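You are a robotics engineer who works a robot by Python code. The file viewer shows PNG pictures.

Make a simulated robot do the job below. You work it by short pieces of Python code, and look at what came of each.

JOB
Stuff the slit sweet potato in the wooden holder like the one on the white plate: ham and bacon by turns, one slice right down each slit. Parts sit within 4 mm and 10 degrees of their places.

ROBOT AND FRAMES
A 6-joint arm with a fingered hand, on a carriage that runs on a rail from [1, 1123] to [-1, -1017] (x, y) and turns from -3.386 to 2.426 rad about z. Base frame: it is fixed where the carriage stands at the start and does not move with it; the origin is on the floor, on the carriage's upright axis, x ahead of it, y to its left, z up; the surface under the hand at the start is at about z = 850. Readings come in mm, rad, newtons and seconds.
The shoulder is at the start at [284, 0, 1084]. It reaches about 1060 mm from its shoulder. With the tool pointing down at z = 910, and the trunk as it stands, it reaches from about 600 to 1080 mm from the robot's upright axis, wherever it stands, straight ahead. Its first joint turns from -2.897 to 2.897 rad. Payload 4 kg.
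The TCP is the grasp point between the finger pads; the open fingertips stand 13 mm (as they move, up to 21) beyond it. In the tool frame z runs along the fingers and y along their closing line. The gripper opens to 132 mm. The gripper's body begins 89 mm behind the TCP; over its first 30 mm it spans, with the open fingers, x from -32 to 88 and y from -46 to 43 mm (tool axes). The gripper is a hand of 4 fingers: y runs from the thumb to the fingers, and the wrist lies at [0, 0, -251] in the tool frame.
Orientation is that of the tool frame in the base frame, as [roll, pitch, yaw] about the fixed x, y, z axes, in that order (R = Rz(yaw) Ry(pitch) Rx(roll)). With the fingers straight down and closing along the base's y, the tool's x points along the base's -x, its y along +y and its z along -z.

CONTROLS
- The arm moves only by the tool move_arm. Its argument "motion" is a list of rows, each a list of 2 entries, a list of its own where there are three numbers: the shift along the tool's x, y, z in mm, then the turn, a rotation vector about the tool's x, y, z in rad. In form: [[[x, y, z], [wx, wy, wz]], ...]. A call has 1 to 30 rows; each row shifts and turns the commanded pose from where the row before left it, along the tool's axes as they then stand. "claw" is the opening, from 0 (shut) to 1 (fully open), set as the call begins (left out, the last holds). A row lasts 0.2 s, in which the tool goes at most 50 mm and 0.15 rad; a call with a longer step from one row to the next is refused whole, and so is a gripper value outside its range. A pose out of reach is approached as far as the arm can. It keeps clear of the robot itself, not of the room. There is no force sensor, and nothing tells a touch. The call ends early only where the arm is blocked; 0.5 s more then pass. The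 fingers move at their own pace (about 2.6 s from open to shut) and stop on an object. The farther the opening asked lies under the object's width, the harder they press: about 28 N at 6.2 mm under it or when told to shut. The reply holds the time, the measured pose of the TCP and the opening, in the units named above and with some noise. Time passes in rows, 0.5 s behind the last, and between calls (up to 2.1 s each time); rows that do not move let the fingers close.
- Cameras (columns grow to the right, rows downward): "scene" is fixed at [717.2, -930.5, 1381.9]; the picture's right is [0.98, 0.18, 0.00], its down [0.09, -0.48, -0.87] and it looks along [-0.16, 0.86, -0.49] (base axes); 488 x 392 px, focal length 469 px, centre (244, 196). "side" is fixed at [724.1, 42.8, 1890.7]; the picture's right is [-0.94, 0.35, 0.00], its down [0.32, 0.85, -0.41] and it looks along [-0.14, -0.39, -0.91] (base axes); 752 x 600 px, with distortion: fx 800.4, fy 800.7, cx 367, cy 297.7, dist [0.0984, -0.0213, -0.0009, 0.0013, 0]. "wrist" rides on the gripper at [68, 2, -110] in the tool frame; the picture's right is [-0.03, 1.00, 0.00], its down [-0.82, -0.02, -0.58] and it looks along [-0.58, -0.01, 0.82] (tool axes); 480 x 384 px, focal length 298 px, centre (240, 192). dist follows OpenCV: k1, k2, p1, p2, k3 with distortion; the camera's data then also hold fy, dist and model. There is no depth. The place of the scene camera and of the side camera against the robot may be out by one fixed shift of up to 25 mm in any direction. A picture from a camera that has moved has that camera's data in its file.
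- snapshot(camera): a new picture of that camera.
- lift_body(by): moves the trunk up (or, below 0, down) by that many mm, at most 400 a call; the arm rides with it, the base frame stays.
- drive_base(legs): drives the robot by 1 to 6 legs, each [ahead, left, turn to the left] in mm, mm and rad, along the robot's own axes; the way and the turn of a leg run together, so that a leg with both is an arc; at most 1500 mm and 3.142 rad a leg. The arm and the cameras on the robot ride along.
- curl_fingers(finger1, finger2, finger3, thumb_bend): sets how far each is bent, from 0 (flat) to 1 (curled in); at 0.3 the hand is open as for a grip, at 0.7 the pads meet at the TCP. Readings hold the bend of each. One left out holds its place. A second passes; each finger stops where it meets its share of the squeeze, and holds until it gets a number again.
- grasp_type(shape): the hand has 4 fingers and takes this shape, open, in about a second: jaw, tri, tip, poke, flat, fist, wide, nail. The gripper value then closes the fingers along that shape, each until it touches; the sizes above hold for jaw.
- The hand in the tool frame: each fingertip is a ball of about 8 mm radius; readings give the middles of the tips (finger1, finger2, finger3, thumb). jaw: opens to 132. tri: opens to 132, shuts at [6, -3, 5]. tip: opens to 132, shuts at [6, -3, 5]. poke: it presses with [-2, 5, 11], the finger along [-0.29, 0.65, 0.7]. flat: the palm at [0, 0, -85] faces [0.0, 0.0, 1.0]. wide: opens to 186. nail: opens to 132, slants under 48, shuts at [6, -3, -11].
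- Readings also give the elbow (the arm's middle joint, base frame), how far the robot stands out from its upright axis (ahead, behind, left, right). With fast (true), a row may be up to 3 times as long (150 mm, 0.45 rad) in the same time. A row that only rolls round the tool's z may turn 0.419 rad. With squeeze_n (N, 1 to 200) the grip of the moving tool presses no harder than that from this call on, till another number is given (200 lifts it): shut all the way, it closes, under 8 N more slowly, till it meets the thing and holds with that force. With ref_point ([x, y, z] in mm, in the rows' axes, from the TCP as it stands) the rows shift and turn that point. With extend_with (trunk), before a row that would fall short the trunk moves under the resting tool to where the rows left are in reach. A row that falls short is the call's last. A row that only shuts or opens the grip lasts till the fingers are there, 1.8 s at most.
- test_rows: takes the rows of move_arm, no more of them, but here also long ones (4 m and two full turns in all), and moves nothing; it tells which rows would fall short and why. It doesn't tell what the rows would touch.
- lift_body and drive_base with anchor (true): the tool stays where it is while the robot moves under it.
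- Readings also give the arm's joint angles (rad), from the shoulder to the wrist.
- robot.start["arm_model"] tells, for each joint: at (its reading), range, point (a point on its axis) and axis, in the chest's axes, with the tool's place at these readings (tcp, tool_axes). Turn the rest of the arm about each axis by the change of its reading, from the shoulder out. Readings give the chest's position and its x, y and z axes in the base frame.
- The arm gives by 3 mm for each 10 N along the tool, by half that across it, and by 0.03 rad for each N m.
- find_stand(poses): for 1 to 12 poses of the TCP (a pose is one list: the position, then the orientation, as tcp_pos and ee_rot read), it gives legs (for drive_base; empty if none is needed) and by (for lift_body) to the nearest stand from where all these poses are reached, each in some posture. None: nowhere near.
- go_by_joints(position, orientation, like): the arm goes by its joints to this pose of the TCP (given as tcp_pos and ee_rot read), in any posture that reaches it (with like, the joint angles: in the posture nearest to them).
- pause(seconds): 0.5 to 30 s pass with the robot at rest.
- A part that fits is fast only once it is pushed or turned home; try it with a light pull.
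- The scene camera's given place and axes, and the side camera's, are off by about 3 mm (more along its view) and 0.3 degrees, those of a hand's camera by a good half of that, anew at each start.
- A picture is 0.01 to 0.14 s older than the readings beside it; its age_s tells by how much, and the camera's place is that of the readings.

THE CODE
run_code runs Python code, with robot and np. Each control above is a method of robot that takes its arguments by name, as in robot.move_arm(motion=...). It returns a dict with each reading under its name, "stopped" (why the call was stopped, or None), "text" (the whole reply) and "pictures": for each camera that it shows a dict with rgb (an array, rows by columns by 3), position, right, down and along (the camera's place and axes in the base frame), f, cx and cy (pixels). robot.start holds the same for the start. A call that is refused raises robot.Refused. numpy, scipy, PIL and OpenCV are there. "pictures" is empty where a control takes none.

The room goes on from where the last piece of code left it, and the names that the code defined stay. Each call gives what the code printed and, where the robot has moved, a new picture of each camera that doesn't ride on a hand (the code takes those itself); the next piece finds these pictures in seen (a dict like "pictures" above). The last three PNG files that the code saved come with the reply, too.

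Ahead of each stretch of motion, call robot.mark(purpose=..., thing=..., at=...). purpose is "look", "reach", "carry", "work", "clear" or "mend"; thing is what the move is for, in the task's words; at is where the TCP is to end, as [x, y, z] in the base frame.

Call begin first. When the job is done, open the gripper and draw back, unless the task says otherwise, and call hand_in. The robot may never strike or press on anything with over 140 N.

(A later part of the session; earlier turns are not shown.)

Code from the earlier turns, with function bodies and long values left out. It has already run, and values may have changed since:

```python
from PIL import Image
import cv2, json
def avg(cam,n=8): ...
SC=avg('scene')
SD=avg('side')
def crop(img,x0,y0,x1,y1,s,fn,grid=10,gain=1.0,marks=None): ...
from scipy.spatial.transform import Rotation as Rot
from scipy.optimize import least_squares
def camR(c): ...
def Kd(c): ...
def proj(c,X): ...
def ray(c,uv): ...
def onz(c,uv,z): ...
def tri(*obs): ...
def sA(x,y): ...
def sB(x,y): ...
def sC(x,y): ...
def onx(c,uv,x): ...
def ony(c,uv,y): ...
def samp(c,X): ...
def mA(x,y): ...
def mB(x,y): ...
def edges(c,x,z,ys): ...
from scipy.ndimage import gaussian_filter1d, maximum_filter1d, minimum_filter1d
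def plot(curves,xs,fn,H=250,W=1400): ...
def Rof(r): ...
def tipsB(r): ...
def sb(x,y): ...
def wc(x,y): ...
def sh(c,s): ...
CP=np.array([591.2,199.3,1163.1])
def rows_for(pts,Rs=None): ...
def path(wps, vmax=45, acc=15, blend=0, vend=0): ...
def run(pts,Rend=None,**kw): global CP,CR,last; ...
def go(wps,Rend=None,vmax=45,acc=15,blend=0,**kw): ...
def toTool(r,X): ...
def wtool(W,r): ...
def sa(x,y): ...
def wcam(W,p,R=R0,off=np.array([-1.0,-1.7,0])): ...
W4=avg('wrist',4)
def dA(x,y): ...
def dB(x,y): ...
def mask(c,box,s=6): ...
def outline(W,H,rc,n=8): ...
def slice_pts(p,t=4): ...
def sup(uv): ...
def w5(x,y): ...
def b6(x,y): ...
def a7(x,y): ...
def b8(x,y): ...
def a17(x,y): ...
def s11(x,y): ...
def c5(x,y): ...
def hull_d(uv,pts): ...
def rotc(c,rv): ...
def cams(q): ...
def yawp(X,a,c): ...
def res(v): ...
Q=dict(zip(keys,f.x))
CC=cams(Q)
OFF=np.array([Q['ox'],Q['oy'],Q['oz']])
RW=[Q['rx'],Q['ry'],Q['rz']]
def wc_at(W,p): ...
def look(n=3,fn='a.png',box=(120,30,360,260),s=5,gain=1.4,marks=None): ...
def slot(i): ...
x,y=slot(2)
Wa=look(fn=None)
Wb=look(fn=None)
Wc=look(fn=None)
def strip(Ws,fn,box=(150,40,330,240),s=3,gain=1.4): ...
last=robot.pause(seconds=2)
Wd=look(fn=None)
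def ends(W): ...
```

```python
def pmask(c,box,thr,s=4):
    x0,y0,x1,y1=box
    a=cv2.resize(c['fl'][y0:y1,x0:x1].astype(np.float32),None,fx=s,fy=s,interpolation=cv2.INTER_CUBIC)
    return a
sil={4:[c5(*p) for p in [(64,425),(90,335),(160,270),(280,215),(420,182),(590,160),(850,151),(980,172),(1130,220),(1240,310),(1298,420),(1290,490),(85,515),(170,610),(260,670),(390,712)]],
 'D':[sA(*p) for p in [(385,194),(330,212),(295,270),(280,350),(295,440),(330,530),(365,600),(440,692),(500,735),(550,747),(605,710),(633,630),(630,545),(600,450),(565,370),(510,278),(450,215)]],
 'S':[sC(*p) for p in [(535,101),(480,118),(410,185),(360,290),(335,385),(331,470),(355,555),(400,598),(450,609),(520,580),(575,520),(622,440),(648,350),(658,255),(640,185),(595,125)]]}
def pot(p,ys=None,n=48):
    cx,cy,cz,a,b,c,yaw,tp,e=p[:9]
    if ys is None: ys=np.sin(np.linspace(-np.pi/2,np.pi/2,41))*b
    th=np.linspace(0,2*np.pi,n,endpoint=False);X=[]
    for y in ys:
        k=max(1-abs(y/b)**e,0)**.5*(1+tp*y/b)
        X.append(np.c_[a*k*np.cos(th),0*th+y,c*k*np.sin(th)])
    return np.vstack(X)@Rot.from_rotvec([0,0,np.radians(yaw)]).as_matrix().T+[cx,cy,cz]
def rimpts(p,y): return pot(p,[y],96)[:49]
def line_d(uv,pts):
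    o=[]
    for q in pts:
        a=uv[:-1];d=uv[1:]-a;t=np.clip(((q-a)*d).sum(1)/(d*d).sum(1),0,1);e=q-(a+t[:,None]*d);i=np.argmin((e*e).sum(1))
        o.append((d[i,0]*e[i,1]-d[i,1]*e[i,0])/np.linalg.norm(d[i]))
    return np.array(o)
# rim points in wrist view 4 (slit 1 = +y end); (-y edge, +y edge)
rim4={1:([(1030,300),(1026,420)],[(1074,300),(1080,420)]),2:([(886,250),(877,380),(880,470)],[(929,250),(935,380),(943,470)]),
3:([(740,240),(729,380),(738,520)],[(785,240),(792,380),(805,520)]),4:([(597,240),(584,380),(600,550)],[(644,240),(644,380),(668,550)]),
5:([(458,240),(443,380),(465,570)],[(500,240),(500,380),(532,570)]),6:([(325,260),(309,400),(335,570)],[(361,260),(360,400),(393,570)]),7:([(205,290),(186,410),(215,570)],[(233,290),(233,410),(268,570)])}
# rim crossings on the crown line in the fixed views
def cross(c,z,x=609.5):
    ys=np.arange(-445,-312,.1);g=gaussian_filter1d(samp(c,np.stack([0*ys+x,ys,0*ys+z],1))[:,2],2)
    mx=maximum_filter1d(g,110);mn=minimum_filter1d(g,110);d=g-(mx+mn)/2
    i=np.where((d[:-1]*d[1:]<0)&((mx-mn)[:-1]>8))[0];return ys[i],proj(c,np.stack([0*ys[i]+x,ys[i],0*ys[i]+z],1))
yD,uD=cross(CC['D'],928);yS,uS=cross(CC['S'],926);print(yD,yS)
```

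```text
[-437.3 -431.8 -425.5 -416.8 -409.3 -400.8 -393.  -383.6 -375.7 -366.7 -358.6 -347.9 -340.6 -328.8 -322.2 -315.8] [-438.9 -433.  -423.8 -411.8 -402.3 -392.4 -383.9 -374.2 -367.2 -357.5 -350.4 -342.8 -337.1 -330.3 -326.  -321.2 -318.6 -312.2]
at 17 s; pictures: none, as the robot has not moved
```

```python
# crossings ordered from -y: pairs
uDs=uD[1:15];uSs=uS[1:15]
def res(p):
    o=[]
    for k,ps in sil.items(): o+=list(hull_d(proj(CC[k],pot(p)),ps)/.6)
    y1,pitch,w=p[9:12]
    for i in range(1,8):
        for j,s in enumerate((-1,1)):
            yy=y1-(i-1)*pitch+s*w/2;R=rimpts(p,yy)
            o+=list(line_d(proj(CC[4],R),np.array([c5(*q) for q in rim4[i][j]]))/.5)
            k=(7-i)*2+j
            o+=list(line_d(proj(CC['D'],R),uDs[k:k+1])/.6)+list(line_d(proj(CC['S'],R),uSs[k:k+1])/.6)
    return np.array(o)
p0=np.array([609.5,-378,898,39,85,33,0,0,2,51.5,17.3,6.5])
f=least_squares(res,p0,loss='soft_l1',jac=lambda v:np.stack([(res(v+e*h)-res(v-e*h))/(2*h) for e,h in zip(np.eye(12),[.05]*7+[.002,.01]+[.02]*3)],1),x_scale='jac',max_nfev=30)
PP=f.x;print(np.round(PP,2).tolist(),np.sqrt(np.mean(f.fun**2)))
SL={i:np.array([PP[0],PP[1]+PP[9]-(i-1)*PP[10],rimpts(PP,PP[9]-(i-1)*PP[10])[:,2].max()]) for i in range(1,8)};print(SL)
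M=np.vstack([rimpts(PP,PP[9]-(i-1)*PP[10]+s*PP[11]/2)[::3] for i in range(1,8) for s in(-1,1)])
crop(W4['rgb'],30,5,310,175,5,'a.png',gain=1.6,grid=20,marks=proj(CC[4],M))
crop(SD['rgb'],290,230,390,365,7,'b.png',gain=1.4,marks=proj(CC['D'],M))
crop(SC['rgb'],190,255,275,355,9,'c.png',gain=1.4,marks=proj(CC['S'],M))
```

```text
[609.7, -377.89, 896.22, 37.81, 85.07, 35.58, 0.43, -0.0, 2.51, 51.41, 17.02, 6.75] 1.5832675416510658
{1: array([ 609.7, -326.5,  926.3]), 2: array([ 609.7, -343.5,  929.9]), 3: array([ 609.7, -360.5,  931.4]), 4: array([ 609.7, -377.6,  931.8]), 5: array([ 609.7, -394.6,  931.5]), 6: array([ 609.7, -411.6,  930. ]), 7: array([ 609.7, -428.6,  926.6])}
at 17 s; pictures: a.png, b.png, c.png
```

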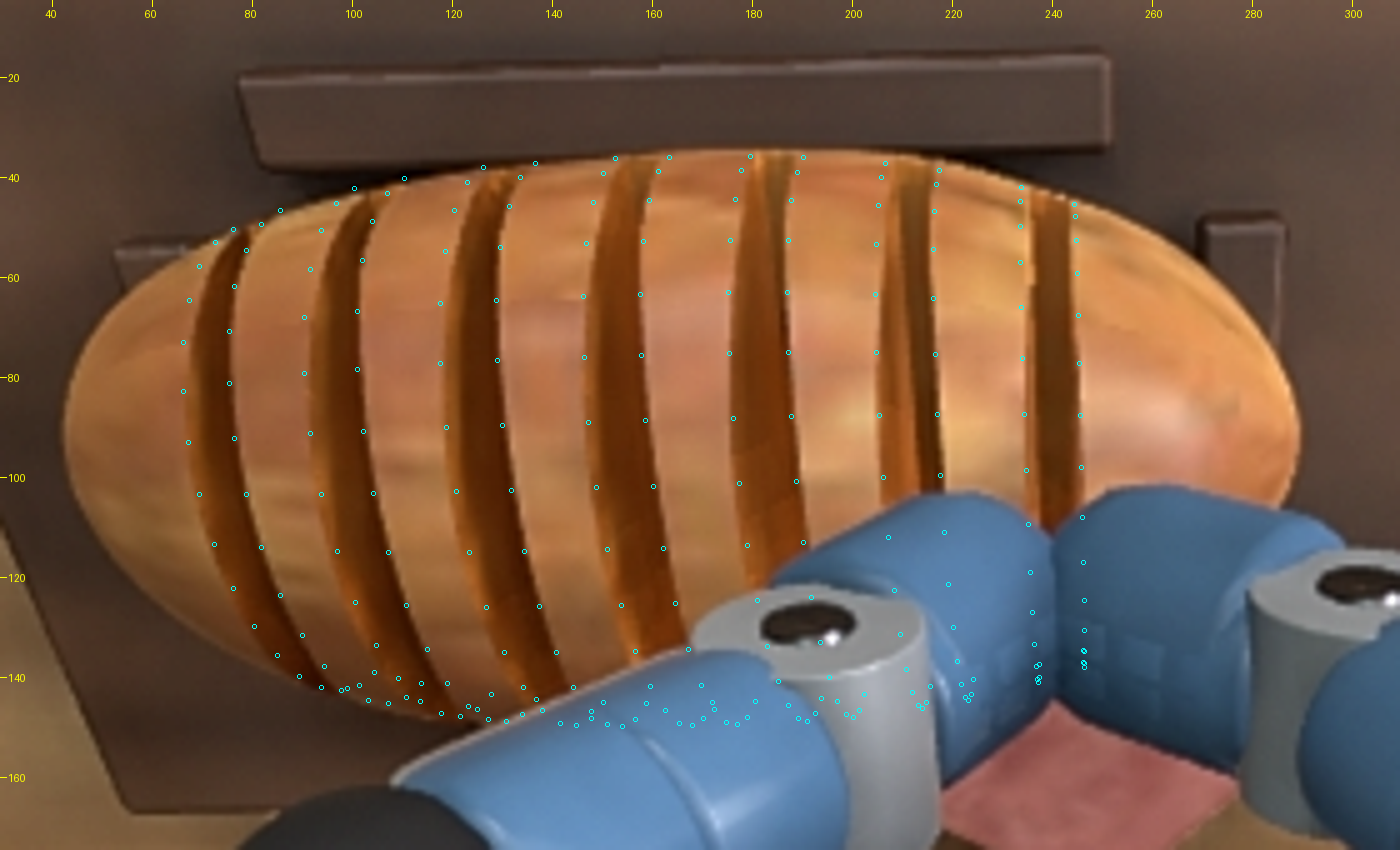

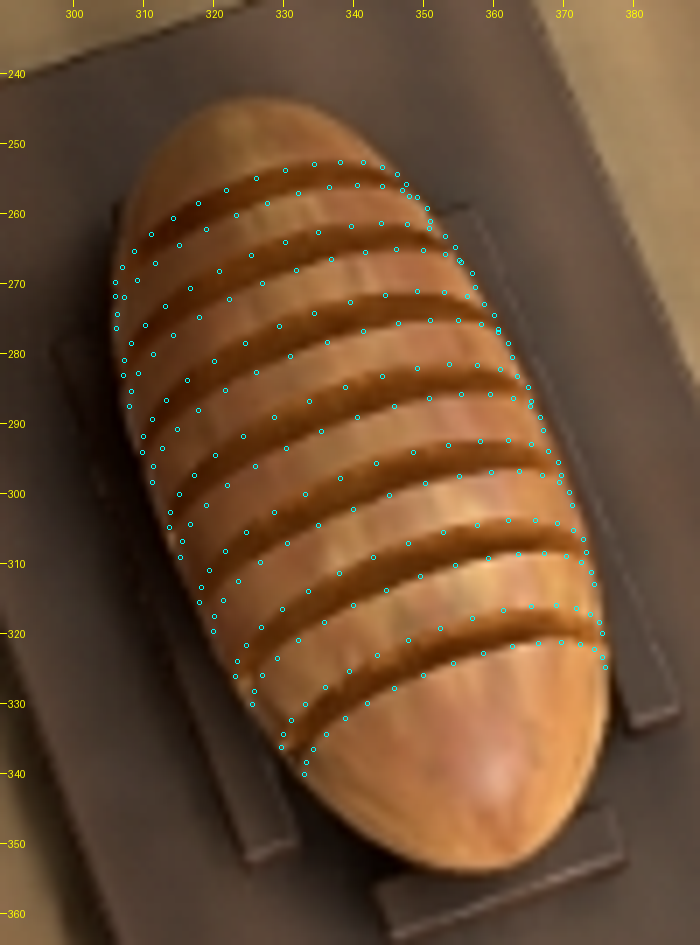

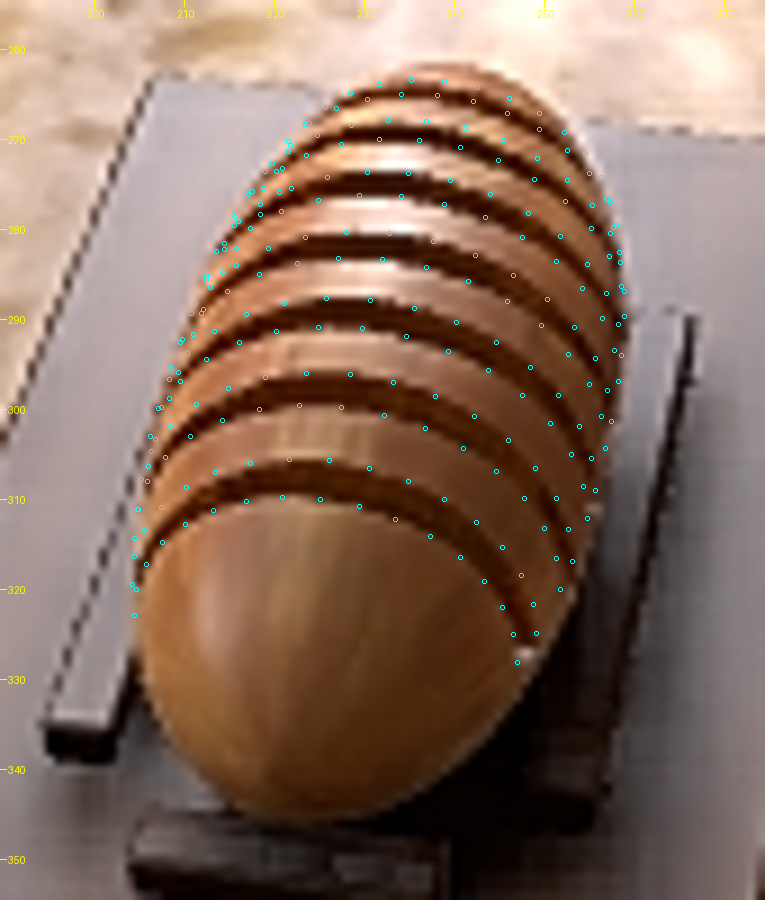

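```python
go([[x,y,1000],[609.7,-428.2,998],[609.7,-428.2,981]],vmax=22,acc=4,blend=[45,25])
We=look(box=(150,40,330,240),s=6)
Se=avg('scene',3);crop(Se['rgb'],185,215,285,350,7,'b.png',gain=1.5)
```

```text
t 21.2 stopped None cmd [ 609.7 -428.2  981. ] tcp [611.4, -427.2, 980.4] [-3.141, 0.001, 3.141] w 0.7 tips [[17.2, 7.3, 6.0], [-18.1, 7.5, 6.5], [-18.3, -9.7, 5.2], [18.1, -8.1, 4.8]]
at 21 s; pictures: scene, side, a.png, b.png
```

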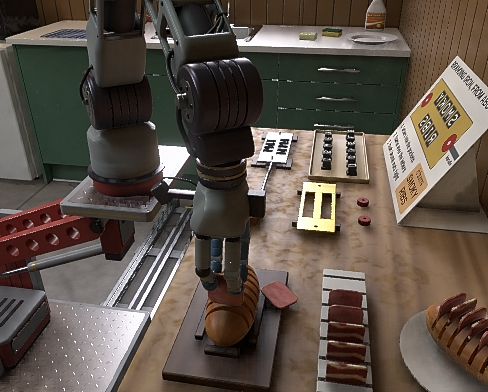

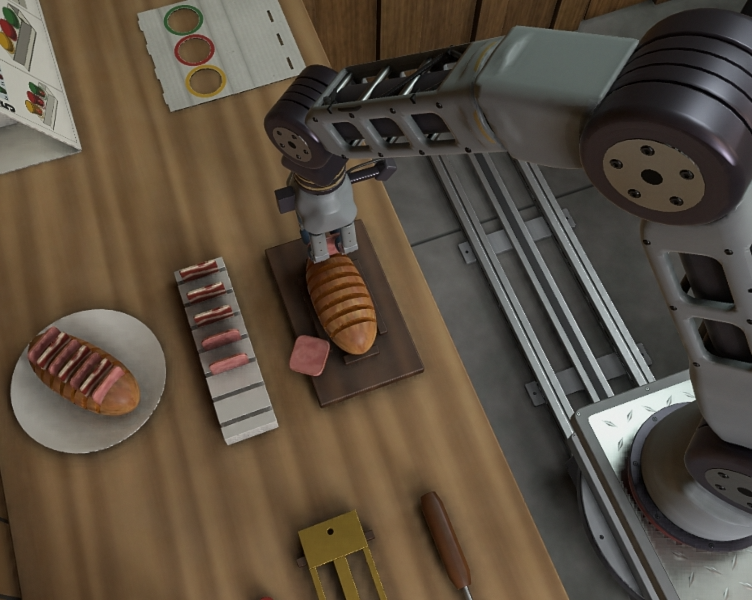

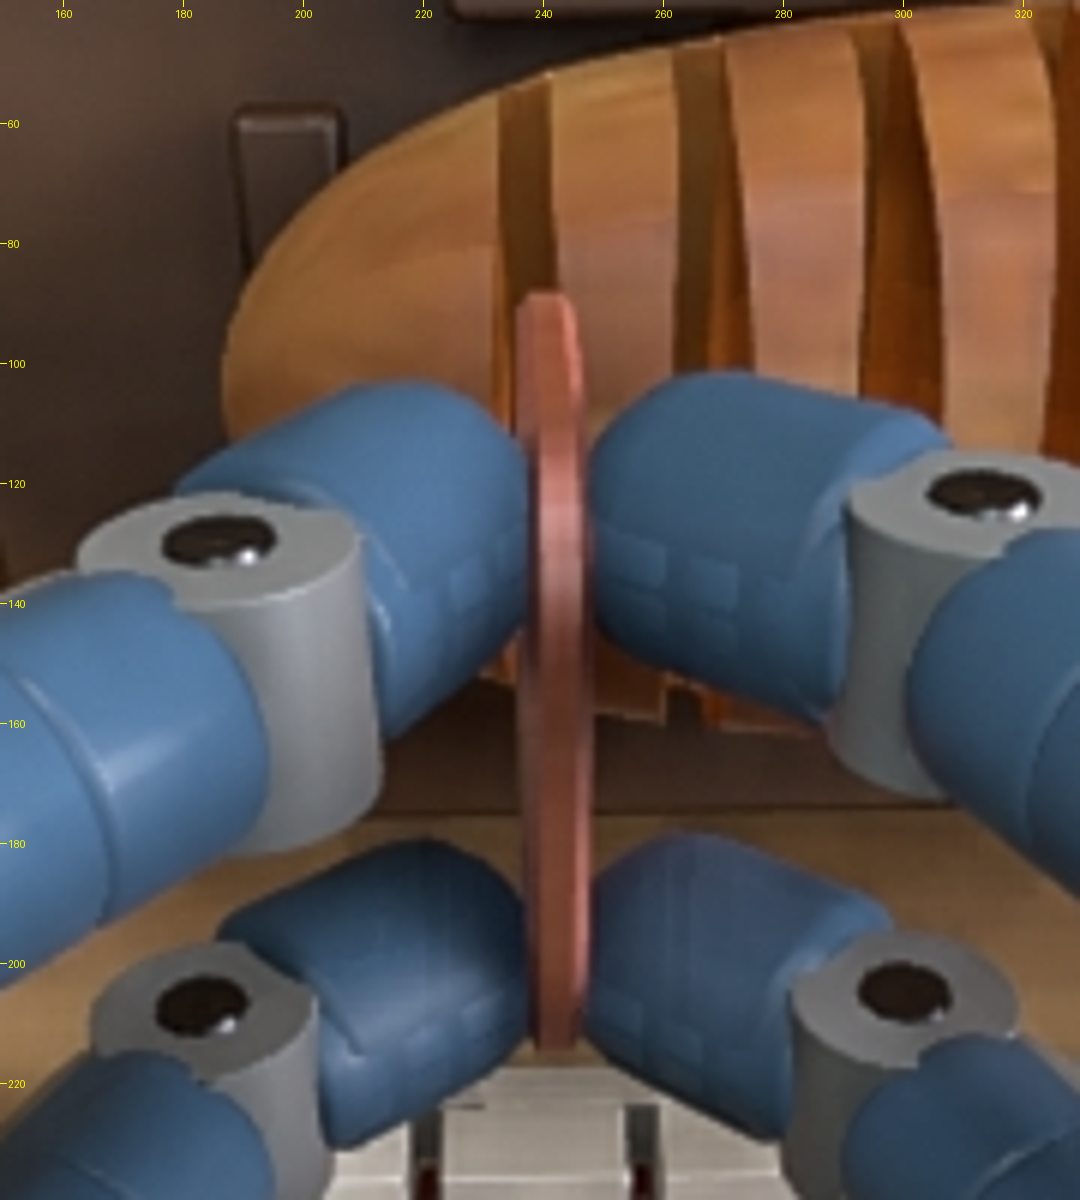

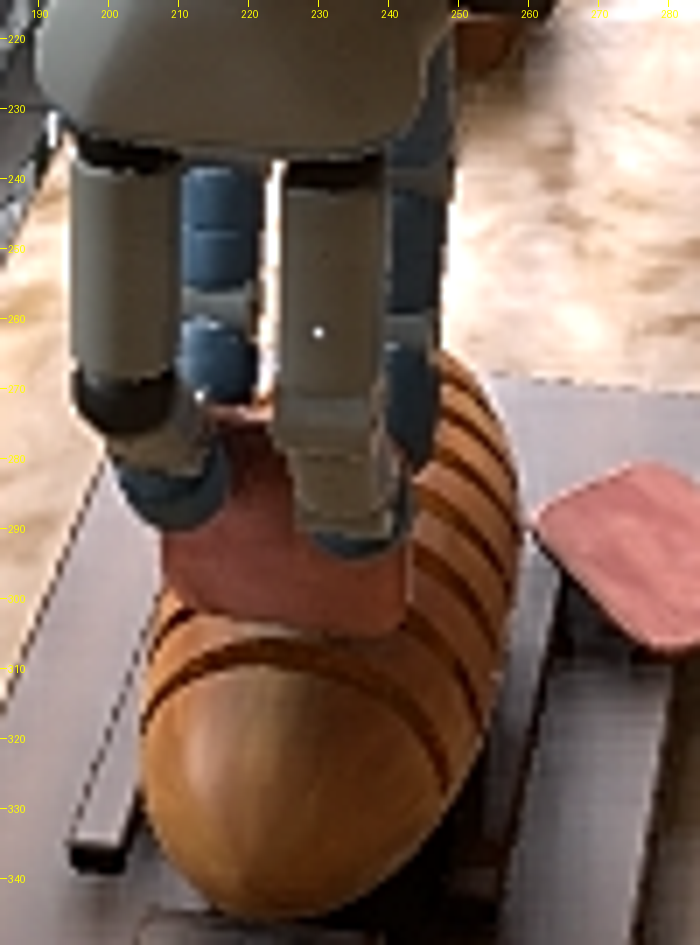

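```python
def prof(W,v0,v1,u0=215,u1=265,ch=2):
    return np.arange(u0,u1),W['fl'][v0:v1,u0:u1,ch].mean(0)
def slitc(W,v0,v1,uc=240):
    u,g=prof(W,v0,v1,uc-14,uc+15);uu=np.arange(u[0],u[-1],.1);g=np.interp(uu,u,g);th=(np.percentile(g,85)+g.min())/2
    i=np.argmin(gaussian_filter1d(g,25));a=b=i
    while a>0 and g[a]<th:a-=1
    while b<len(g)-1 and g[b]<th:b+=1
    return round(uu[a],1),round(uu[b],1),round((uu[a]+uu[b])/2,1)
print([slitc(We,v,v+5) for v in(58,68,80)])
go([[608.9,-429.8,976]],vmax=5,acc=4)
Wf=look(box=(190,40,290,230),s=6)
print([slitc(Wf,v,v+5) for v in(60,70,80)])
```

```text
[(np.float64(232.6), np.float64(241.3), np.float64(236.9)), (np.float64(232.5), np.float64(241.4), np.float64(236.9)), (np.float64(232.2), np.float64(242.4), np.float64(237.3))]
t 22.0 stopped None cmd [ 608.9 -429.8  976. ] tcp [609.8, -428.9, 976.7] [-3.141, 0.001, 3.141] w 0.7 tips [[17.2, 7.3, 6.0], [-18.1, 7.5, 6.5], [-18.3, -9.7, 5.2], [18.1, -8.1, 4.8]]
[(np.float64(235.1), np.float64(243.7), np.float64(239.4)), (np.float64(235.3), np.float64(244.2), np.float64(239.7)), (np.float64(234.6), np.float64(244.7), np.float64(239.6))]
at 22 s; pictures: scene, side, a.png
```

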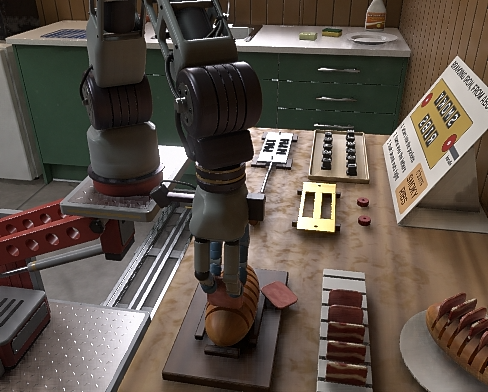

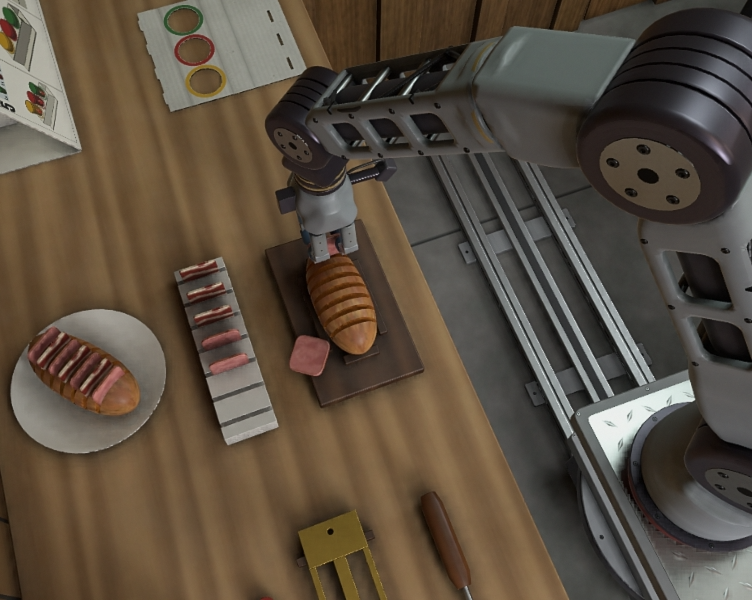

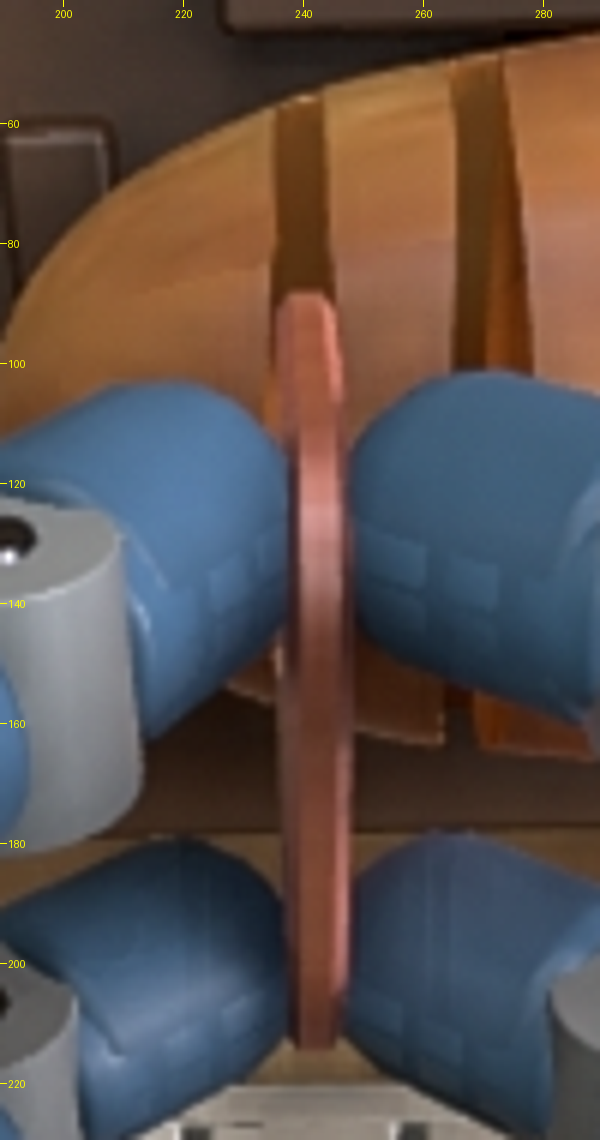

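```python
go([[608.9,-429.9,943]],vmax=7,acc=3)
Wg=look(fn=None)
print(*ends(Wf));print(*ends(Wg))
strip([Wf,Wg],'a.png',box=(190,40,290,230),s=6)
Se=avg('scene',3);crop(Se['rgb'],185,235,285,350,7,'b.png',gain=1.5)
```

```text
t 23.7 stopped None cmd [ 608.9 -429.9  943. ] tcp [608.9, -430.6, 944.4] [-3.141, 0.001, -3.14] w 0.8 tips [[17.2, 7.3, 6.0], [-18.1, 7.5, 6.5], [-18.2, -7.9, 5.5], [18.1, -8.1, 4.8]]
[33. 33. 33. 33. 34. 36. 35. 32. 34. 35. 36. 37. 37. 37.] [29. 29. 28. 28. 28. 28. 25. 20. 18. 17. 16. 15. 11.  6.]
[33. 34. 34. 34. 34. 35. 35. 34. 35. 35. 36. 37. 37. 37.] [30. 29. 29. 28. 27. 27. 26. 23. 22. 21. 21. 21. 21. 21.]
at 24 s; pictures: scene, side, a.png, b.png
```

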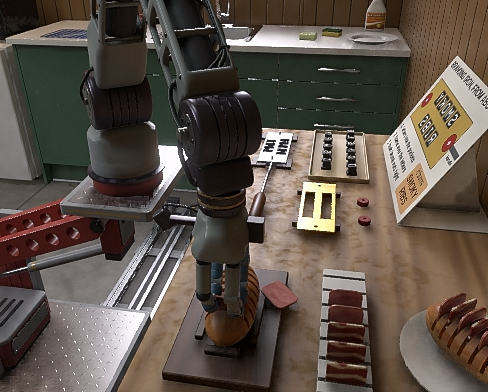

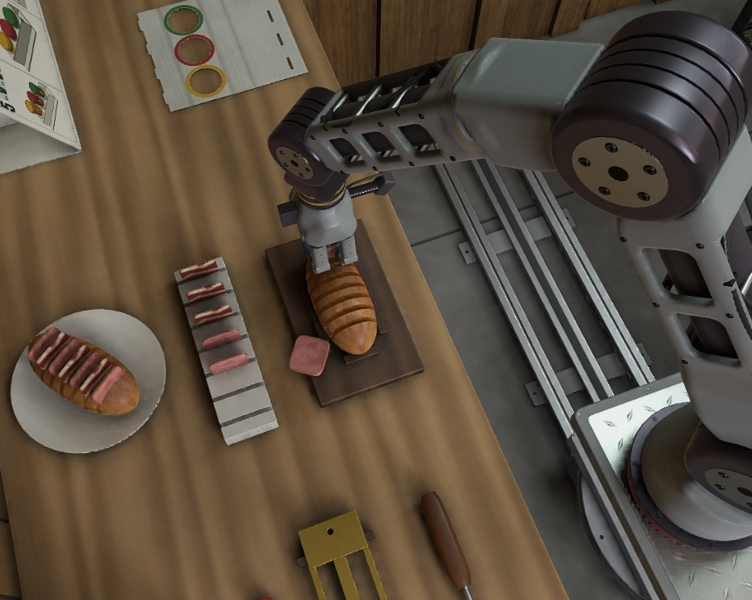

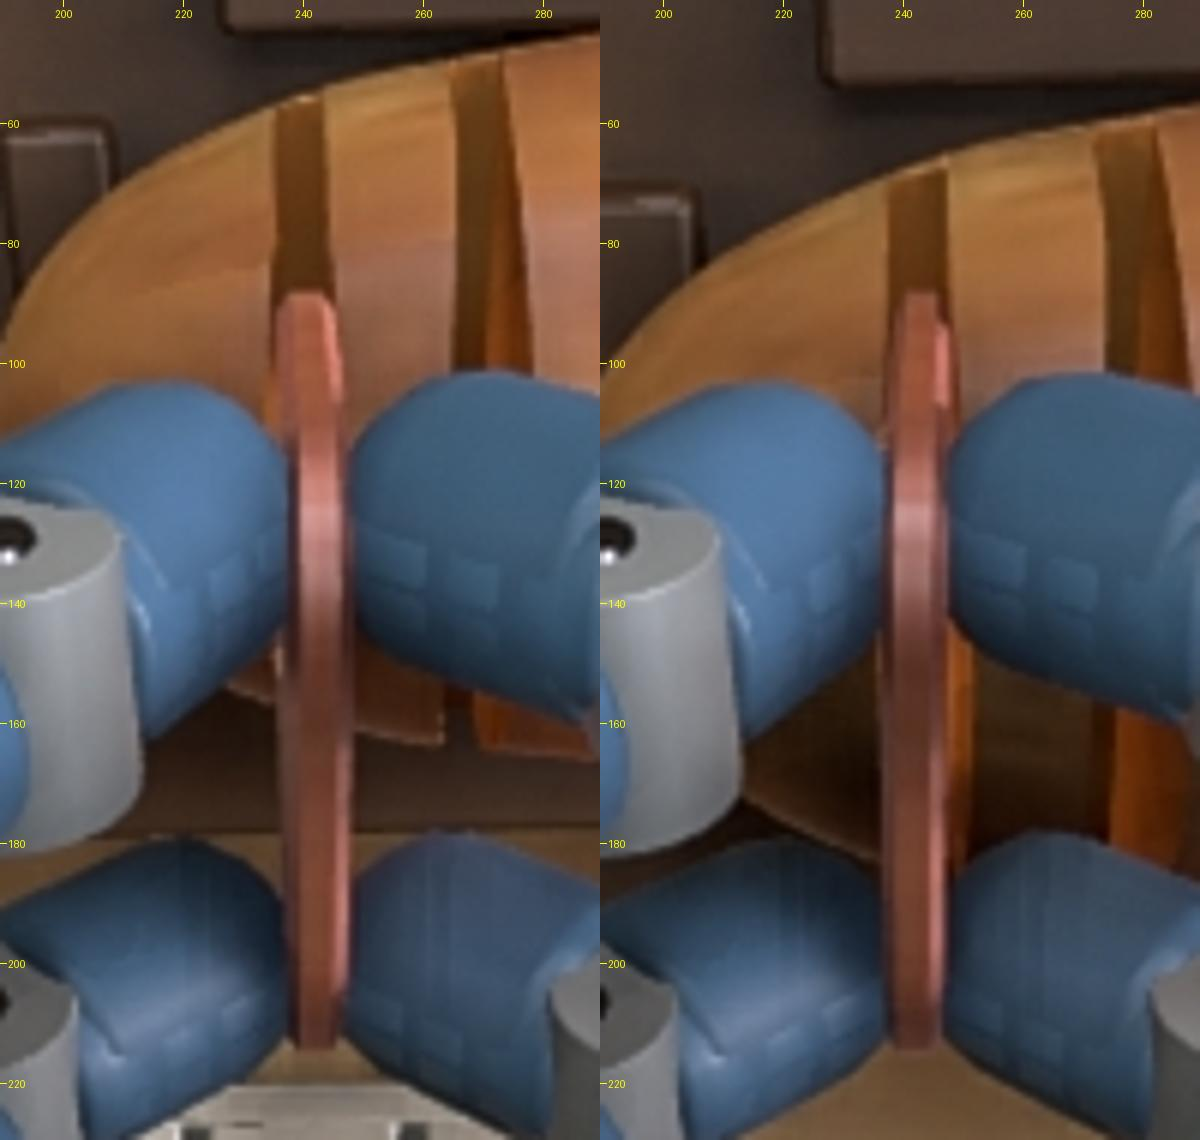

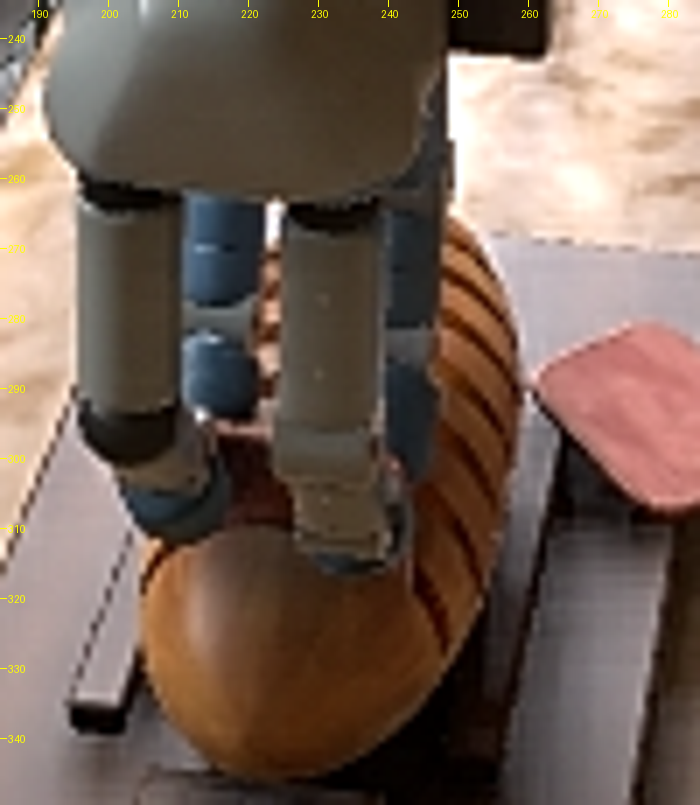

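```python
X=ony(CC['S'],sC(592,492),-426.2);print(X)
print(ony(CC['S'],sC(637,397),-392.2))
print(ony(CC['D'],sA(413,662),-328.8),ony(CC['D'],sA(378,613),-346))
print(tri((Wf,(244,55.5)),(Wg,(247.5,67.5)),(CC[4],c5(250,228))))
print(tri((Wf,(272.5,48.5)),(Wg,(282.5,60)),(CC[4],c5(378,194))))
# model: slit floor ends and slice tops
for p in [(203,458),(268,538),(350,616),(440,692),(540,762),(645,845)]: pass
Xb=[tri((CC['D'],mA(*a)),(CC['S'],mB(*b)))[0] for a,b in [((730,390),(378,266)),((525,640),(596,168)),((553,285),(566,410))]];print(Xb)
u=Xb[1]-Xb[0];u[2]=0;u/=np.linalg.norm(u);n=np.array([-u[1],u[0],0])
for P0,p in [(Xb[0],(263,536)),(Xb[2],(436,690))]:
    v=ray(CC['S'],mB(*p));c=CC['S']['position'];X=c+v*((P0-c)@n)/(v@n);print('model slit floor',X,(X-P0)@u)
```

```text
[ 642.  -426.2  894. ]
[ 647.6 -392.2  894.1]
[ 639.4 -328.8  893.3] [ 643.4 -346.   892. ]
(array([ 576.3, -426.7,  902.3]), [array([0.2, 0.4]), array([-0.6,  2.9]), array([-0.3, -2.7])])
(array([ 573.2, -410.2,  901.2]), [array([0.7, 0.5]), array([-1.2,  2.3]), array([-0.3, -2.3])])
[array([ 919.8, -386.2,  934.9]), array([ 958.2, -356.9,  934.9]), array([ 941.3, -413.2,  934.8])]
model slit floor [ 911.6 -392.5  882.9] -10.414954769111457
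model slit floor [ 931.8 -420.5  882.9] -11.973728801066214
at 24 s; pictures: none, as the robot has not moved
```

```python
go([[609.4,-429.2,939.3]],vmax=3,acc=3)
Wh=look(fn=None)
print(*ends(Wg));print(*ends(Wh))
strip([Wg,Wh],'a.png',box=(190,40,290,230),s=6)
```

```text
t 24.3 stopped None cmd [ 609.4 -429.2  939.3] tcp [610.4, -429.3, 940.9] [-3.141, 0.001, -3.14] w 0.9 tips [[17.7, 8.9, 4.8], [-18.1, 7.5, 6.5], [-18.2, -7.9, 5.5], [18.1, -7.9, 5.1]]
[33. 34. 34. 34. 34. 35. 35. 34. 35. 35. 36. 37. 37. 37.] [30. 29. 29. 28. 27. 27. 26. 23. 22. 21. 21. 21. 21. 21.]
[32. 33. 33. 33. 33. 34. 35. 34. 35. 36. 36. 36. 37. 37.] [28. 28. 27. 26. 26. 26. 27. 25. 22. 22. 21. 21. 21. 21.]
at 24 s; pictures: scene, side, a.png
```

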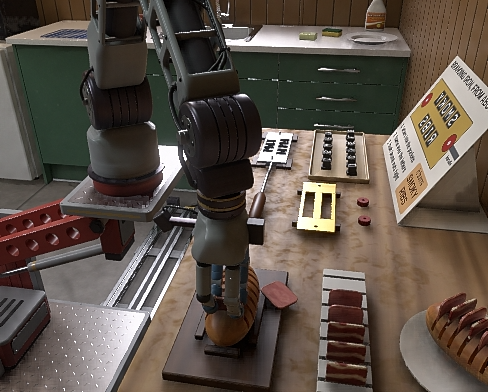

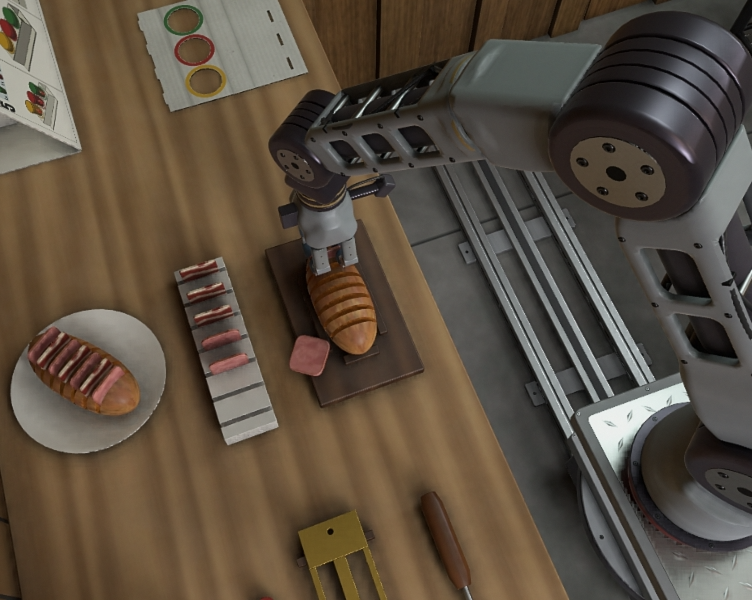

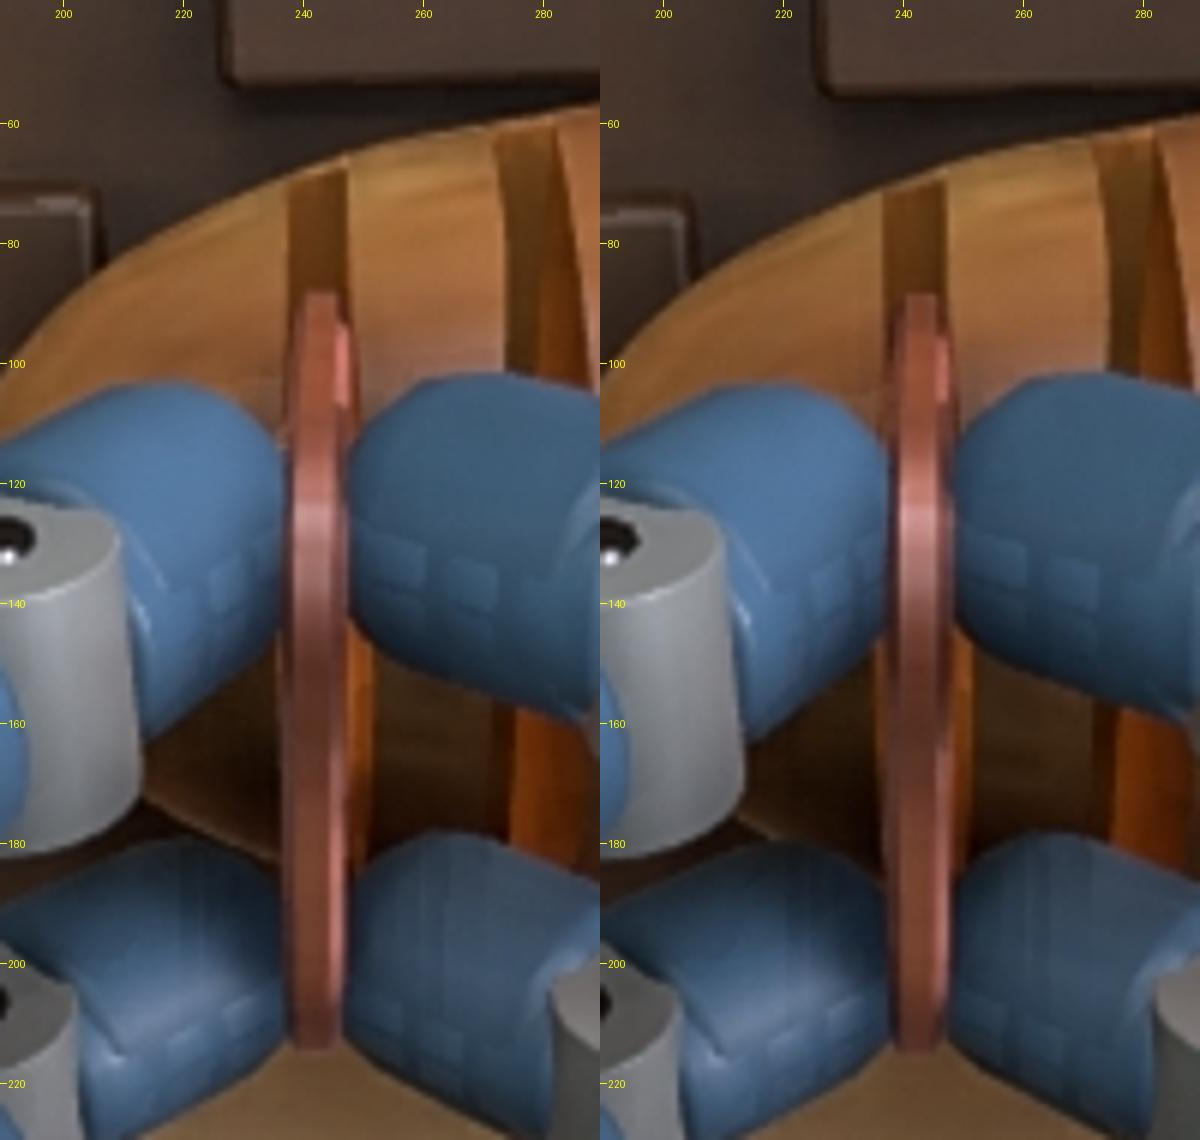

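```python
robot.mark(purpose='clear',thing='ham slice',at=[609.4,-429.2,965])
run([CP.copy()]+path([[609.4,-429.2,962]],vmax=10,acc=4),claw=9/132)
Wi=look(box=(160,40,330,230),s=5)
robot.mark(purpose='reach',thing='bacon slice',at=[779.2,-486.4,908])
x,y=slot(7)
go([[620,-433,975],[x,y-.4,975],[x,y-.4,928]],vmax=35,acc=9,blend=[15,35])
Wj=look(fn='b.png',box=(160,40,330,230),s=5)
Se=avg('scene',4);crop(Se['rgb'],190,255,275,355,9,'c.png',gain=1.5)
```

```text
t 26.7 stopped None cmd [ 609.4 -429.2  962. ] tcp [608.8, -427.1, 963.6] [-3.141, 0.001, 3.141] w 8.3 tips [[18.5, 11.9, 5.6], [-18.3, 12.9, 4.9], [-18.5, -11.9, 4.8], [18.4, -11.6, 4.2]]
t 29.2 stopped None cmd [ 779.2 -486.4  928. ] tcp [777.9, -487.0, 928.2] [-3.141, 0.001, 3.141] w 8.3 tips [[18.5, 11.9, 5.6], [-18.3, 12.9, 4.9], [-18.5, -11.9, 4.8], [18.4, -11.6, 4.2]]
at 29 s; pictures: scene, side, a.png, b.png, c.png
```

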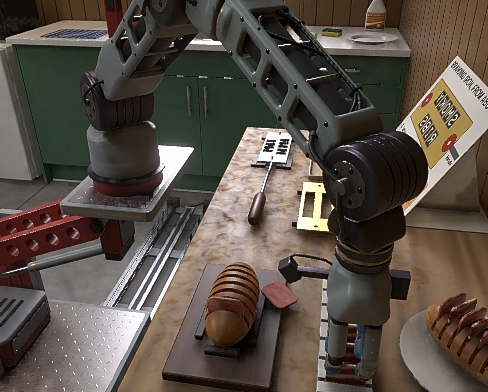

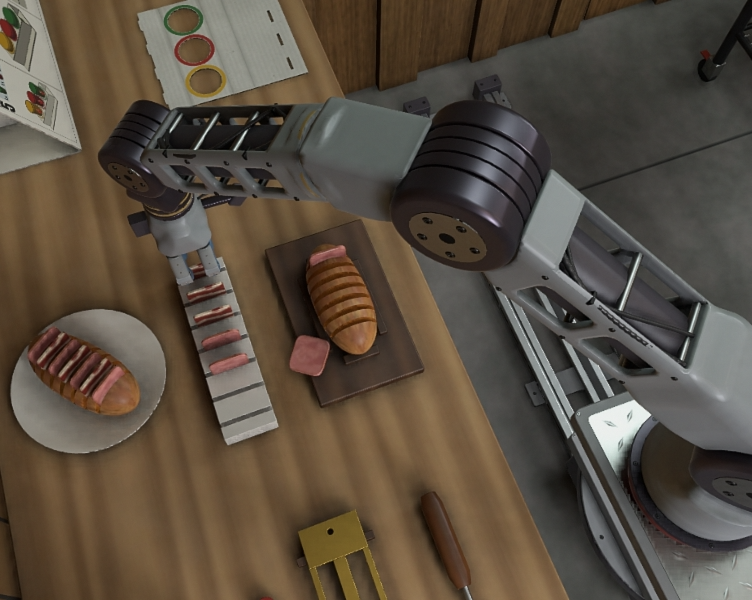

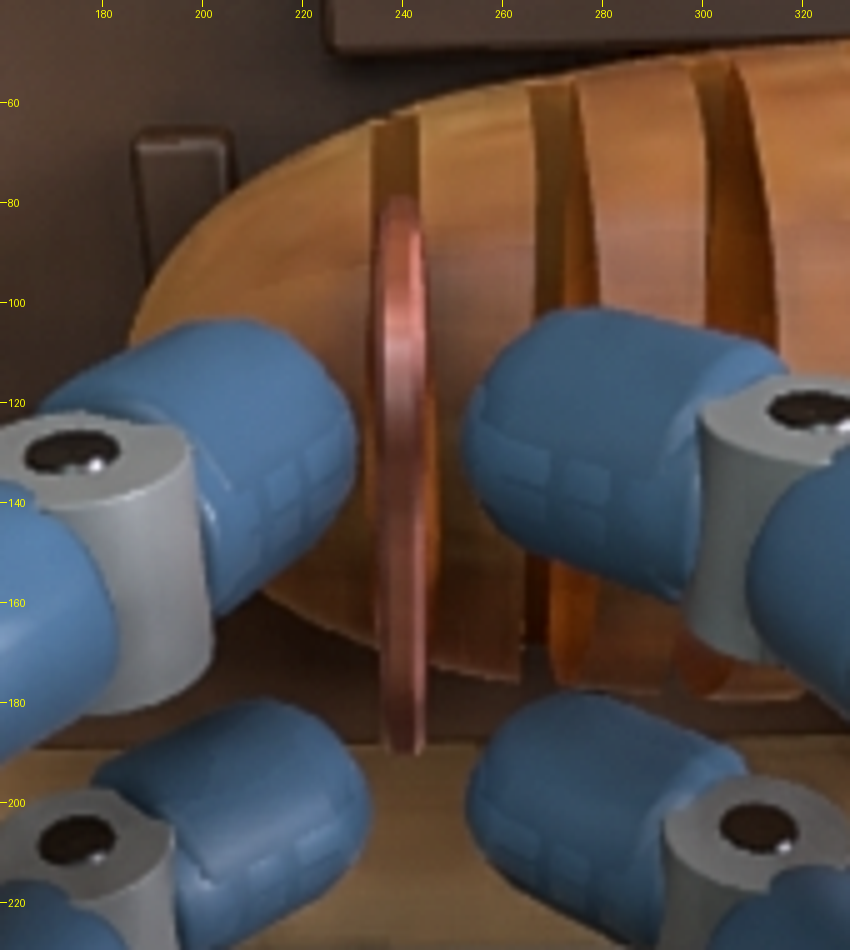

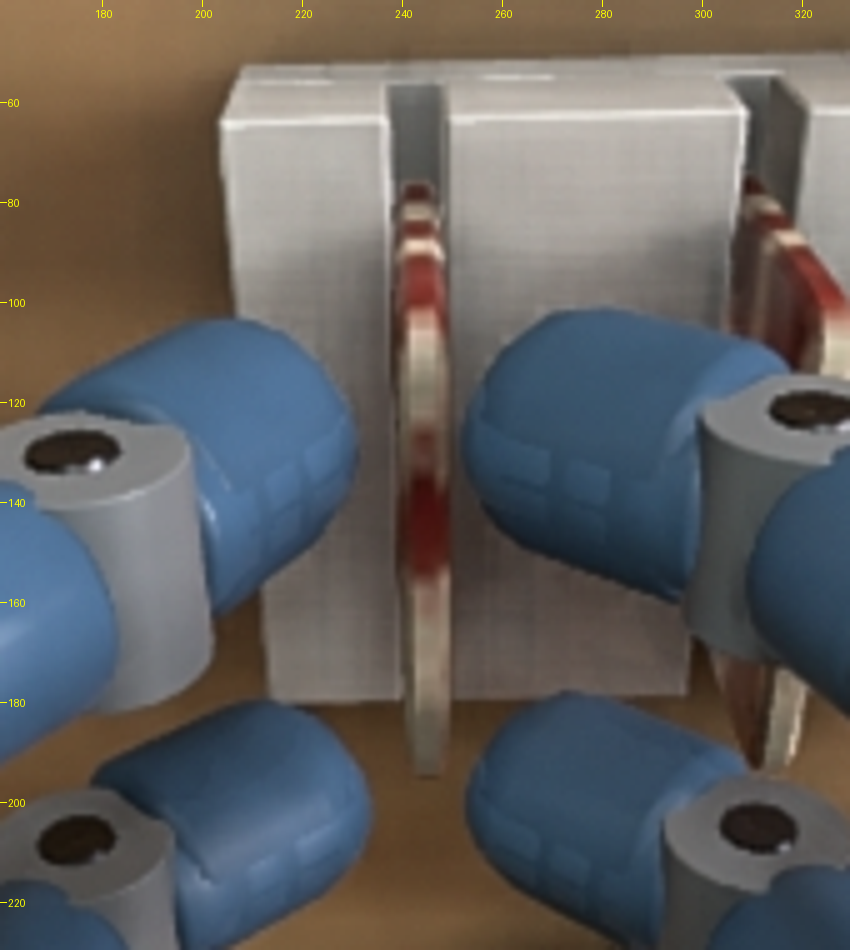

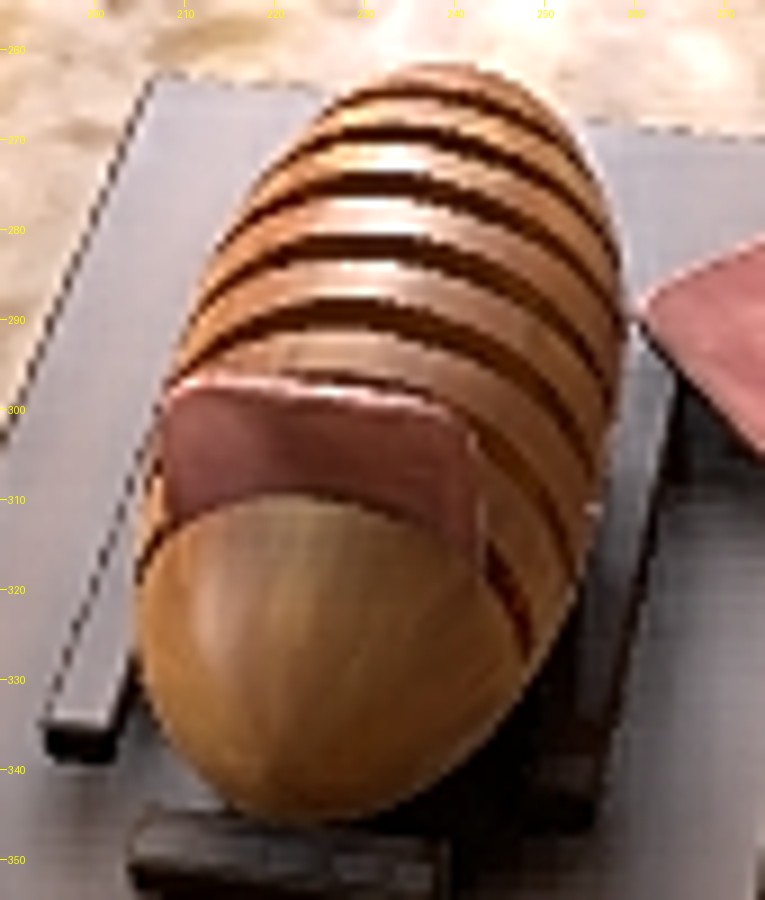

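```python
def s9(x,y): return (190+x/9-.5,255+y/9-.5)
print('ham7 top',ony(CC['S'],s9(320,378),-426.6),'sides',ony(CC['S'],s9(163,440),-430.6),ony(CC['S'],s9(485,500),-427))
go([[x+.3,y+.1,915],[x+.3,y+.1,908.6]],vmax=8,acc=4)
Wa=look(fn=None)
run([np.array([x+.3,y+.2,907.8])]*3,claw=1.8/132,squeeze_n=6)
Wb=look(fn=None)
strip([Wa,Wb],'a.png',box=(180,40,330,230),s=5)
```

```text
ham7 top [ 609.3 -426.6  945.5] sides [ 584.7 -430.6  932.6] [ 635.3 -427.   924.9]
t 30.5 stopped None cmd [ 779.5 -485.9  908.6] tcp [779.6, -485.2, 909.6] [-3.141, 0.001, 3.141] w 8.3 tips [[18.5, 11.9, 5.6], [-18.3, 12.9, 4.9], [-18.5, -11.9, 4.8], [18.4, -11.6, 4.2]]
t 31.6 stopped None cmd [ 779.5 -485.9  907.8] tcp [778.4, -485.2, 907.6] [-3.141, 0.001, 3.141] w 0.6 tips [[19.0, 7.0, 4.7], [-18.4, 6.3, 4.9], [-18.3, -7.7, 4.0], [18.2, -6.0, 5.1]]
at 32 s; pictures: scene, side, a.png
```

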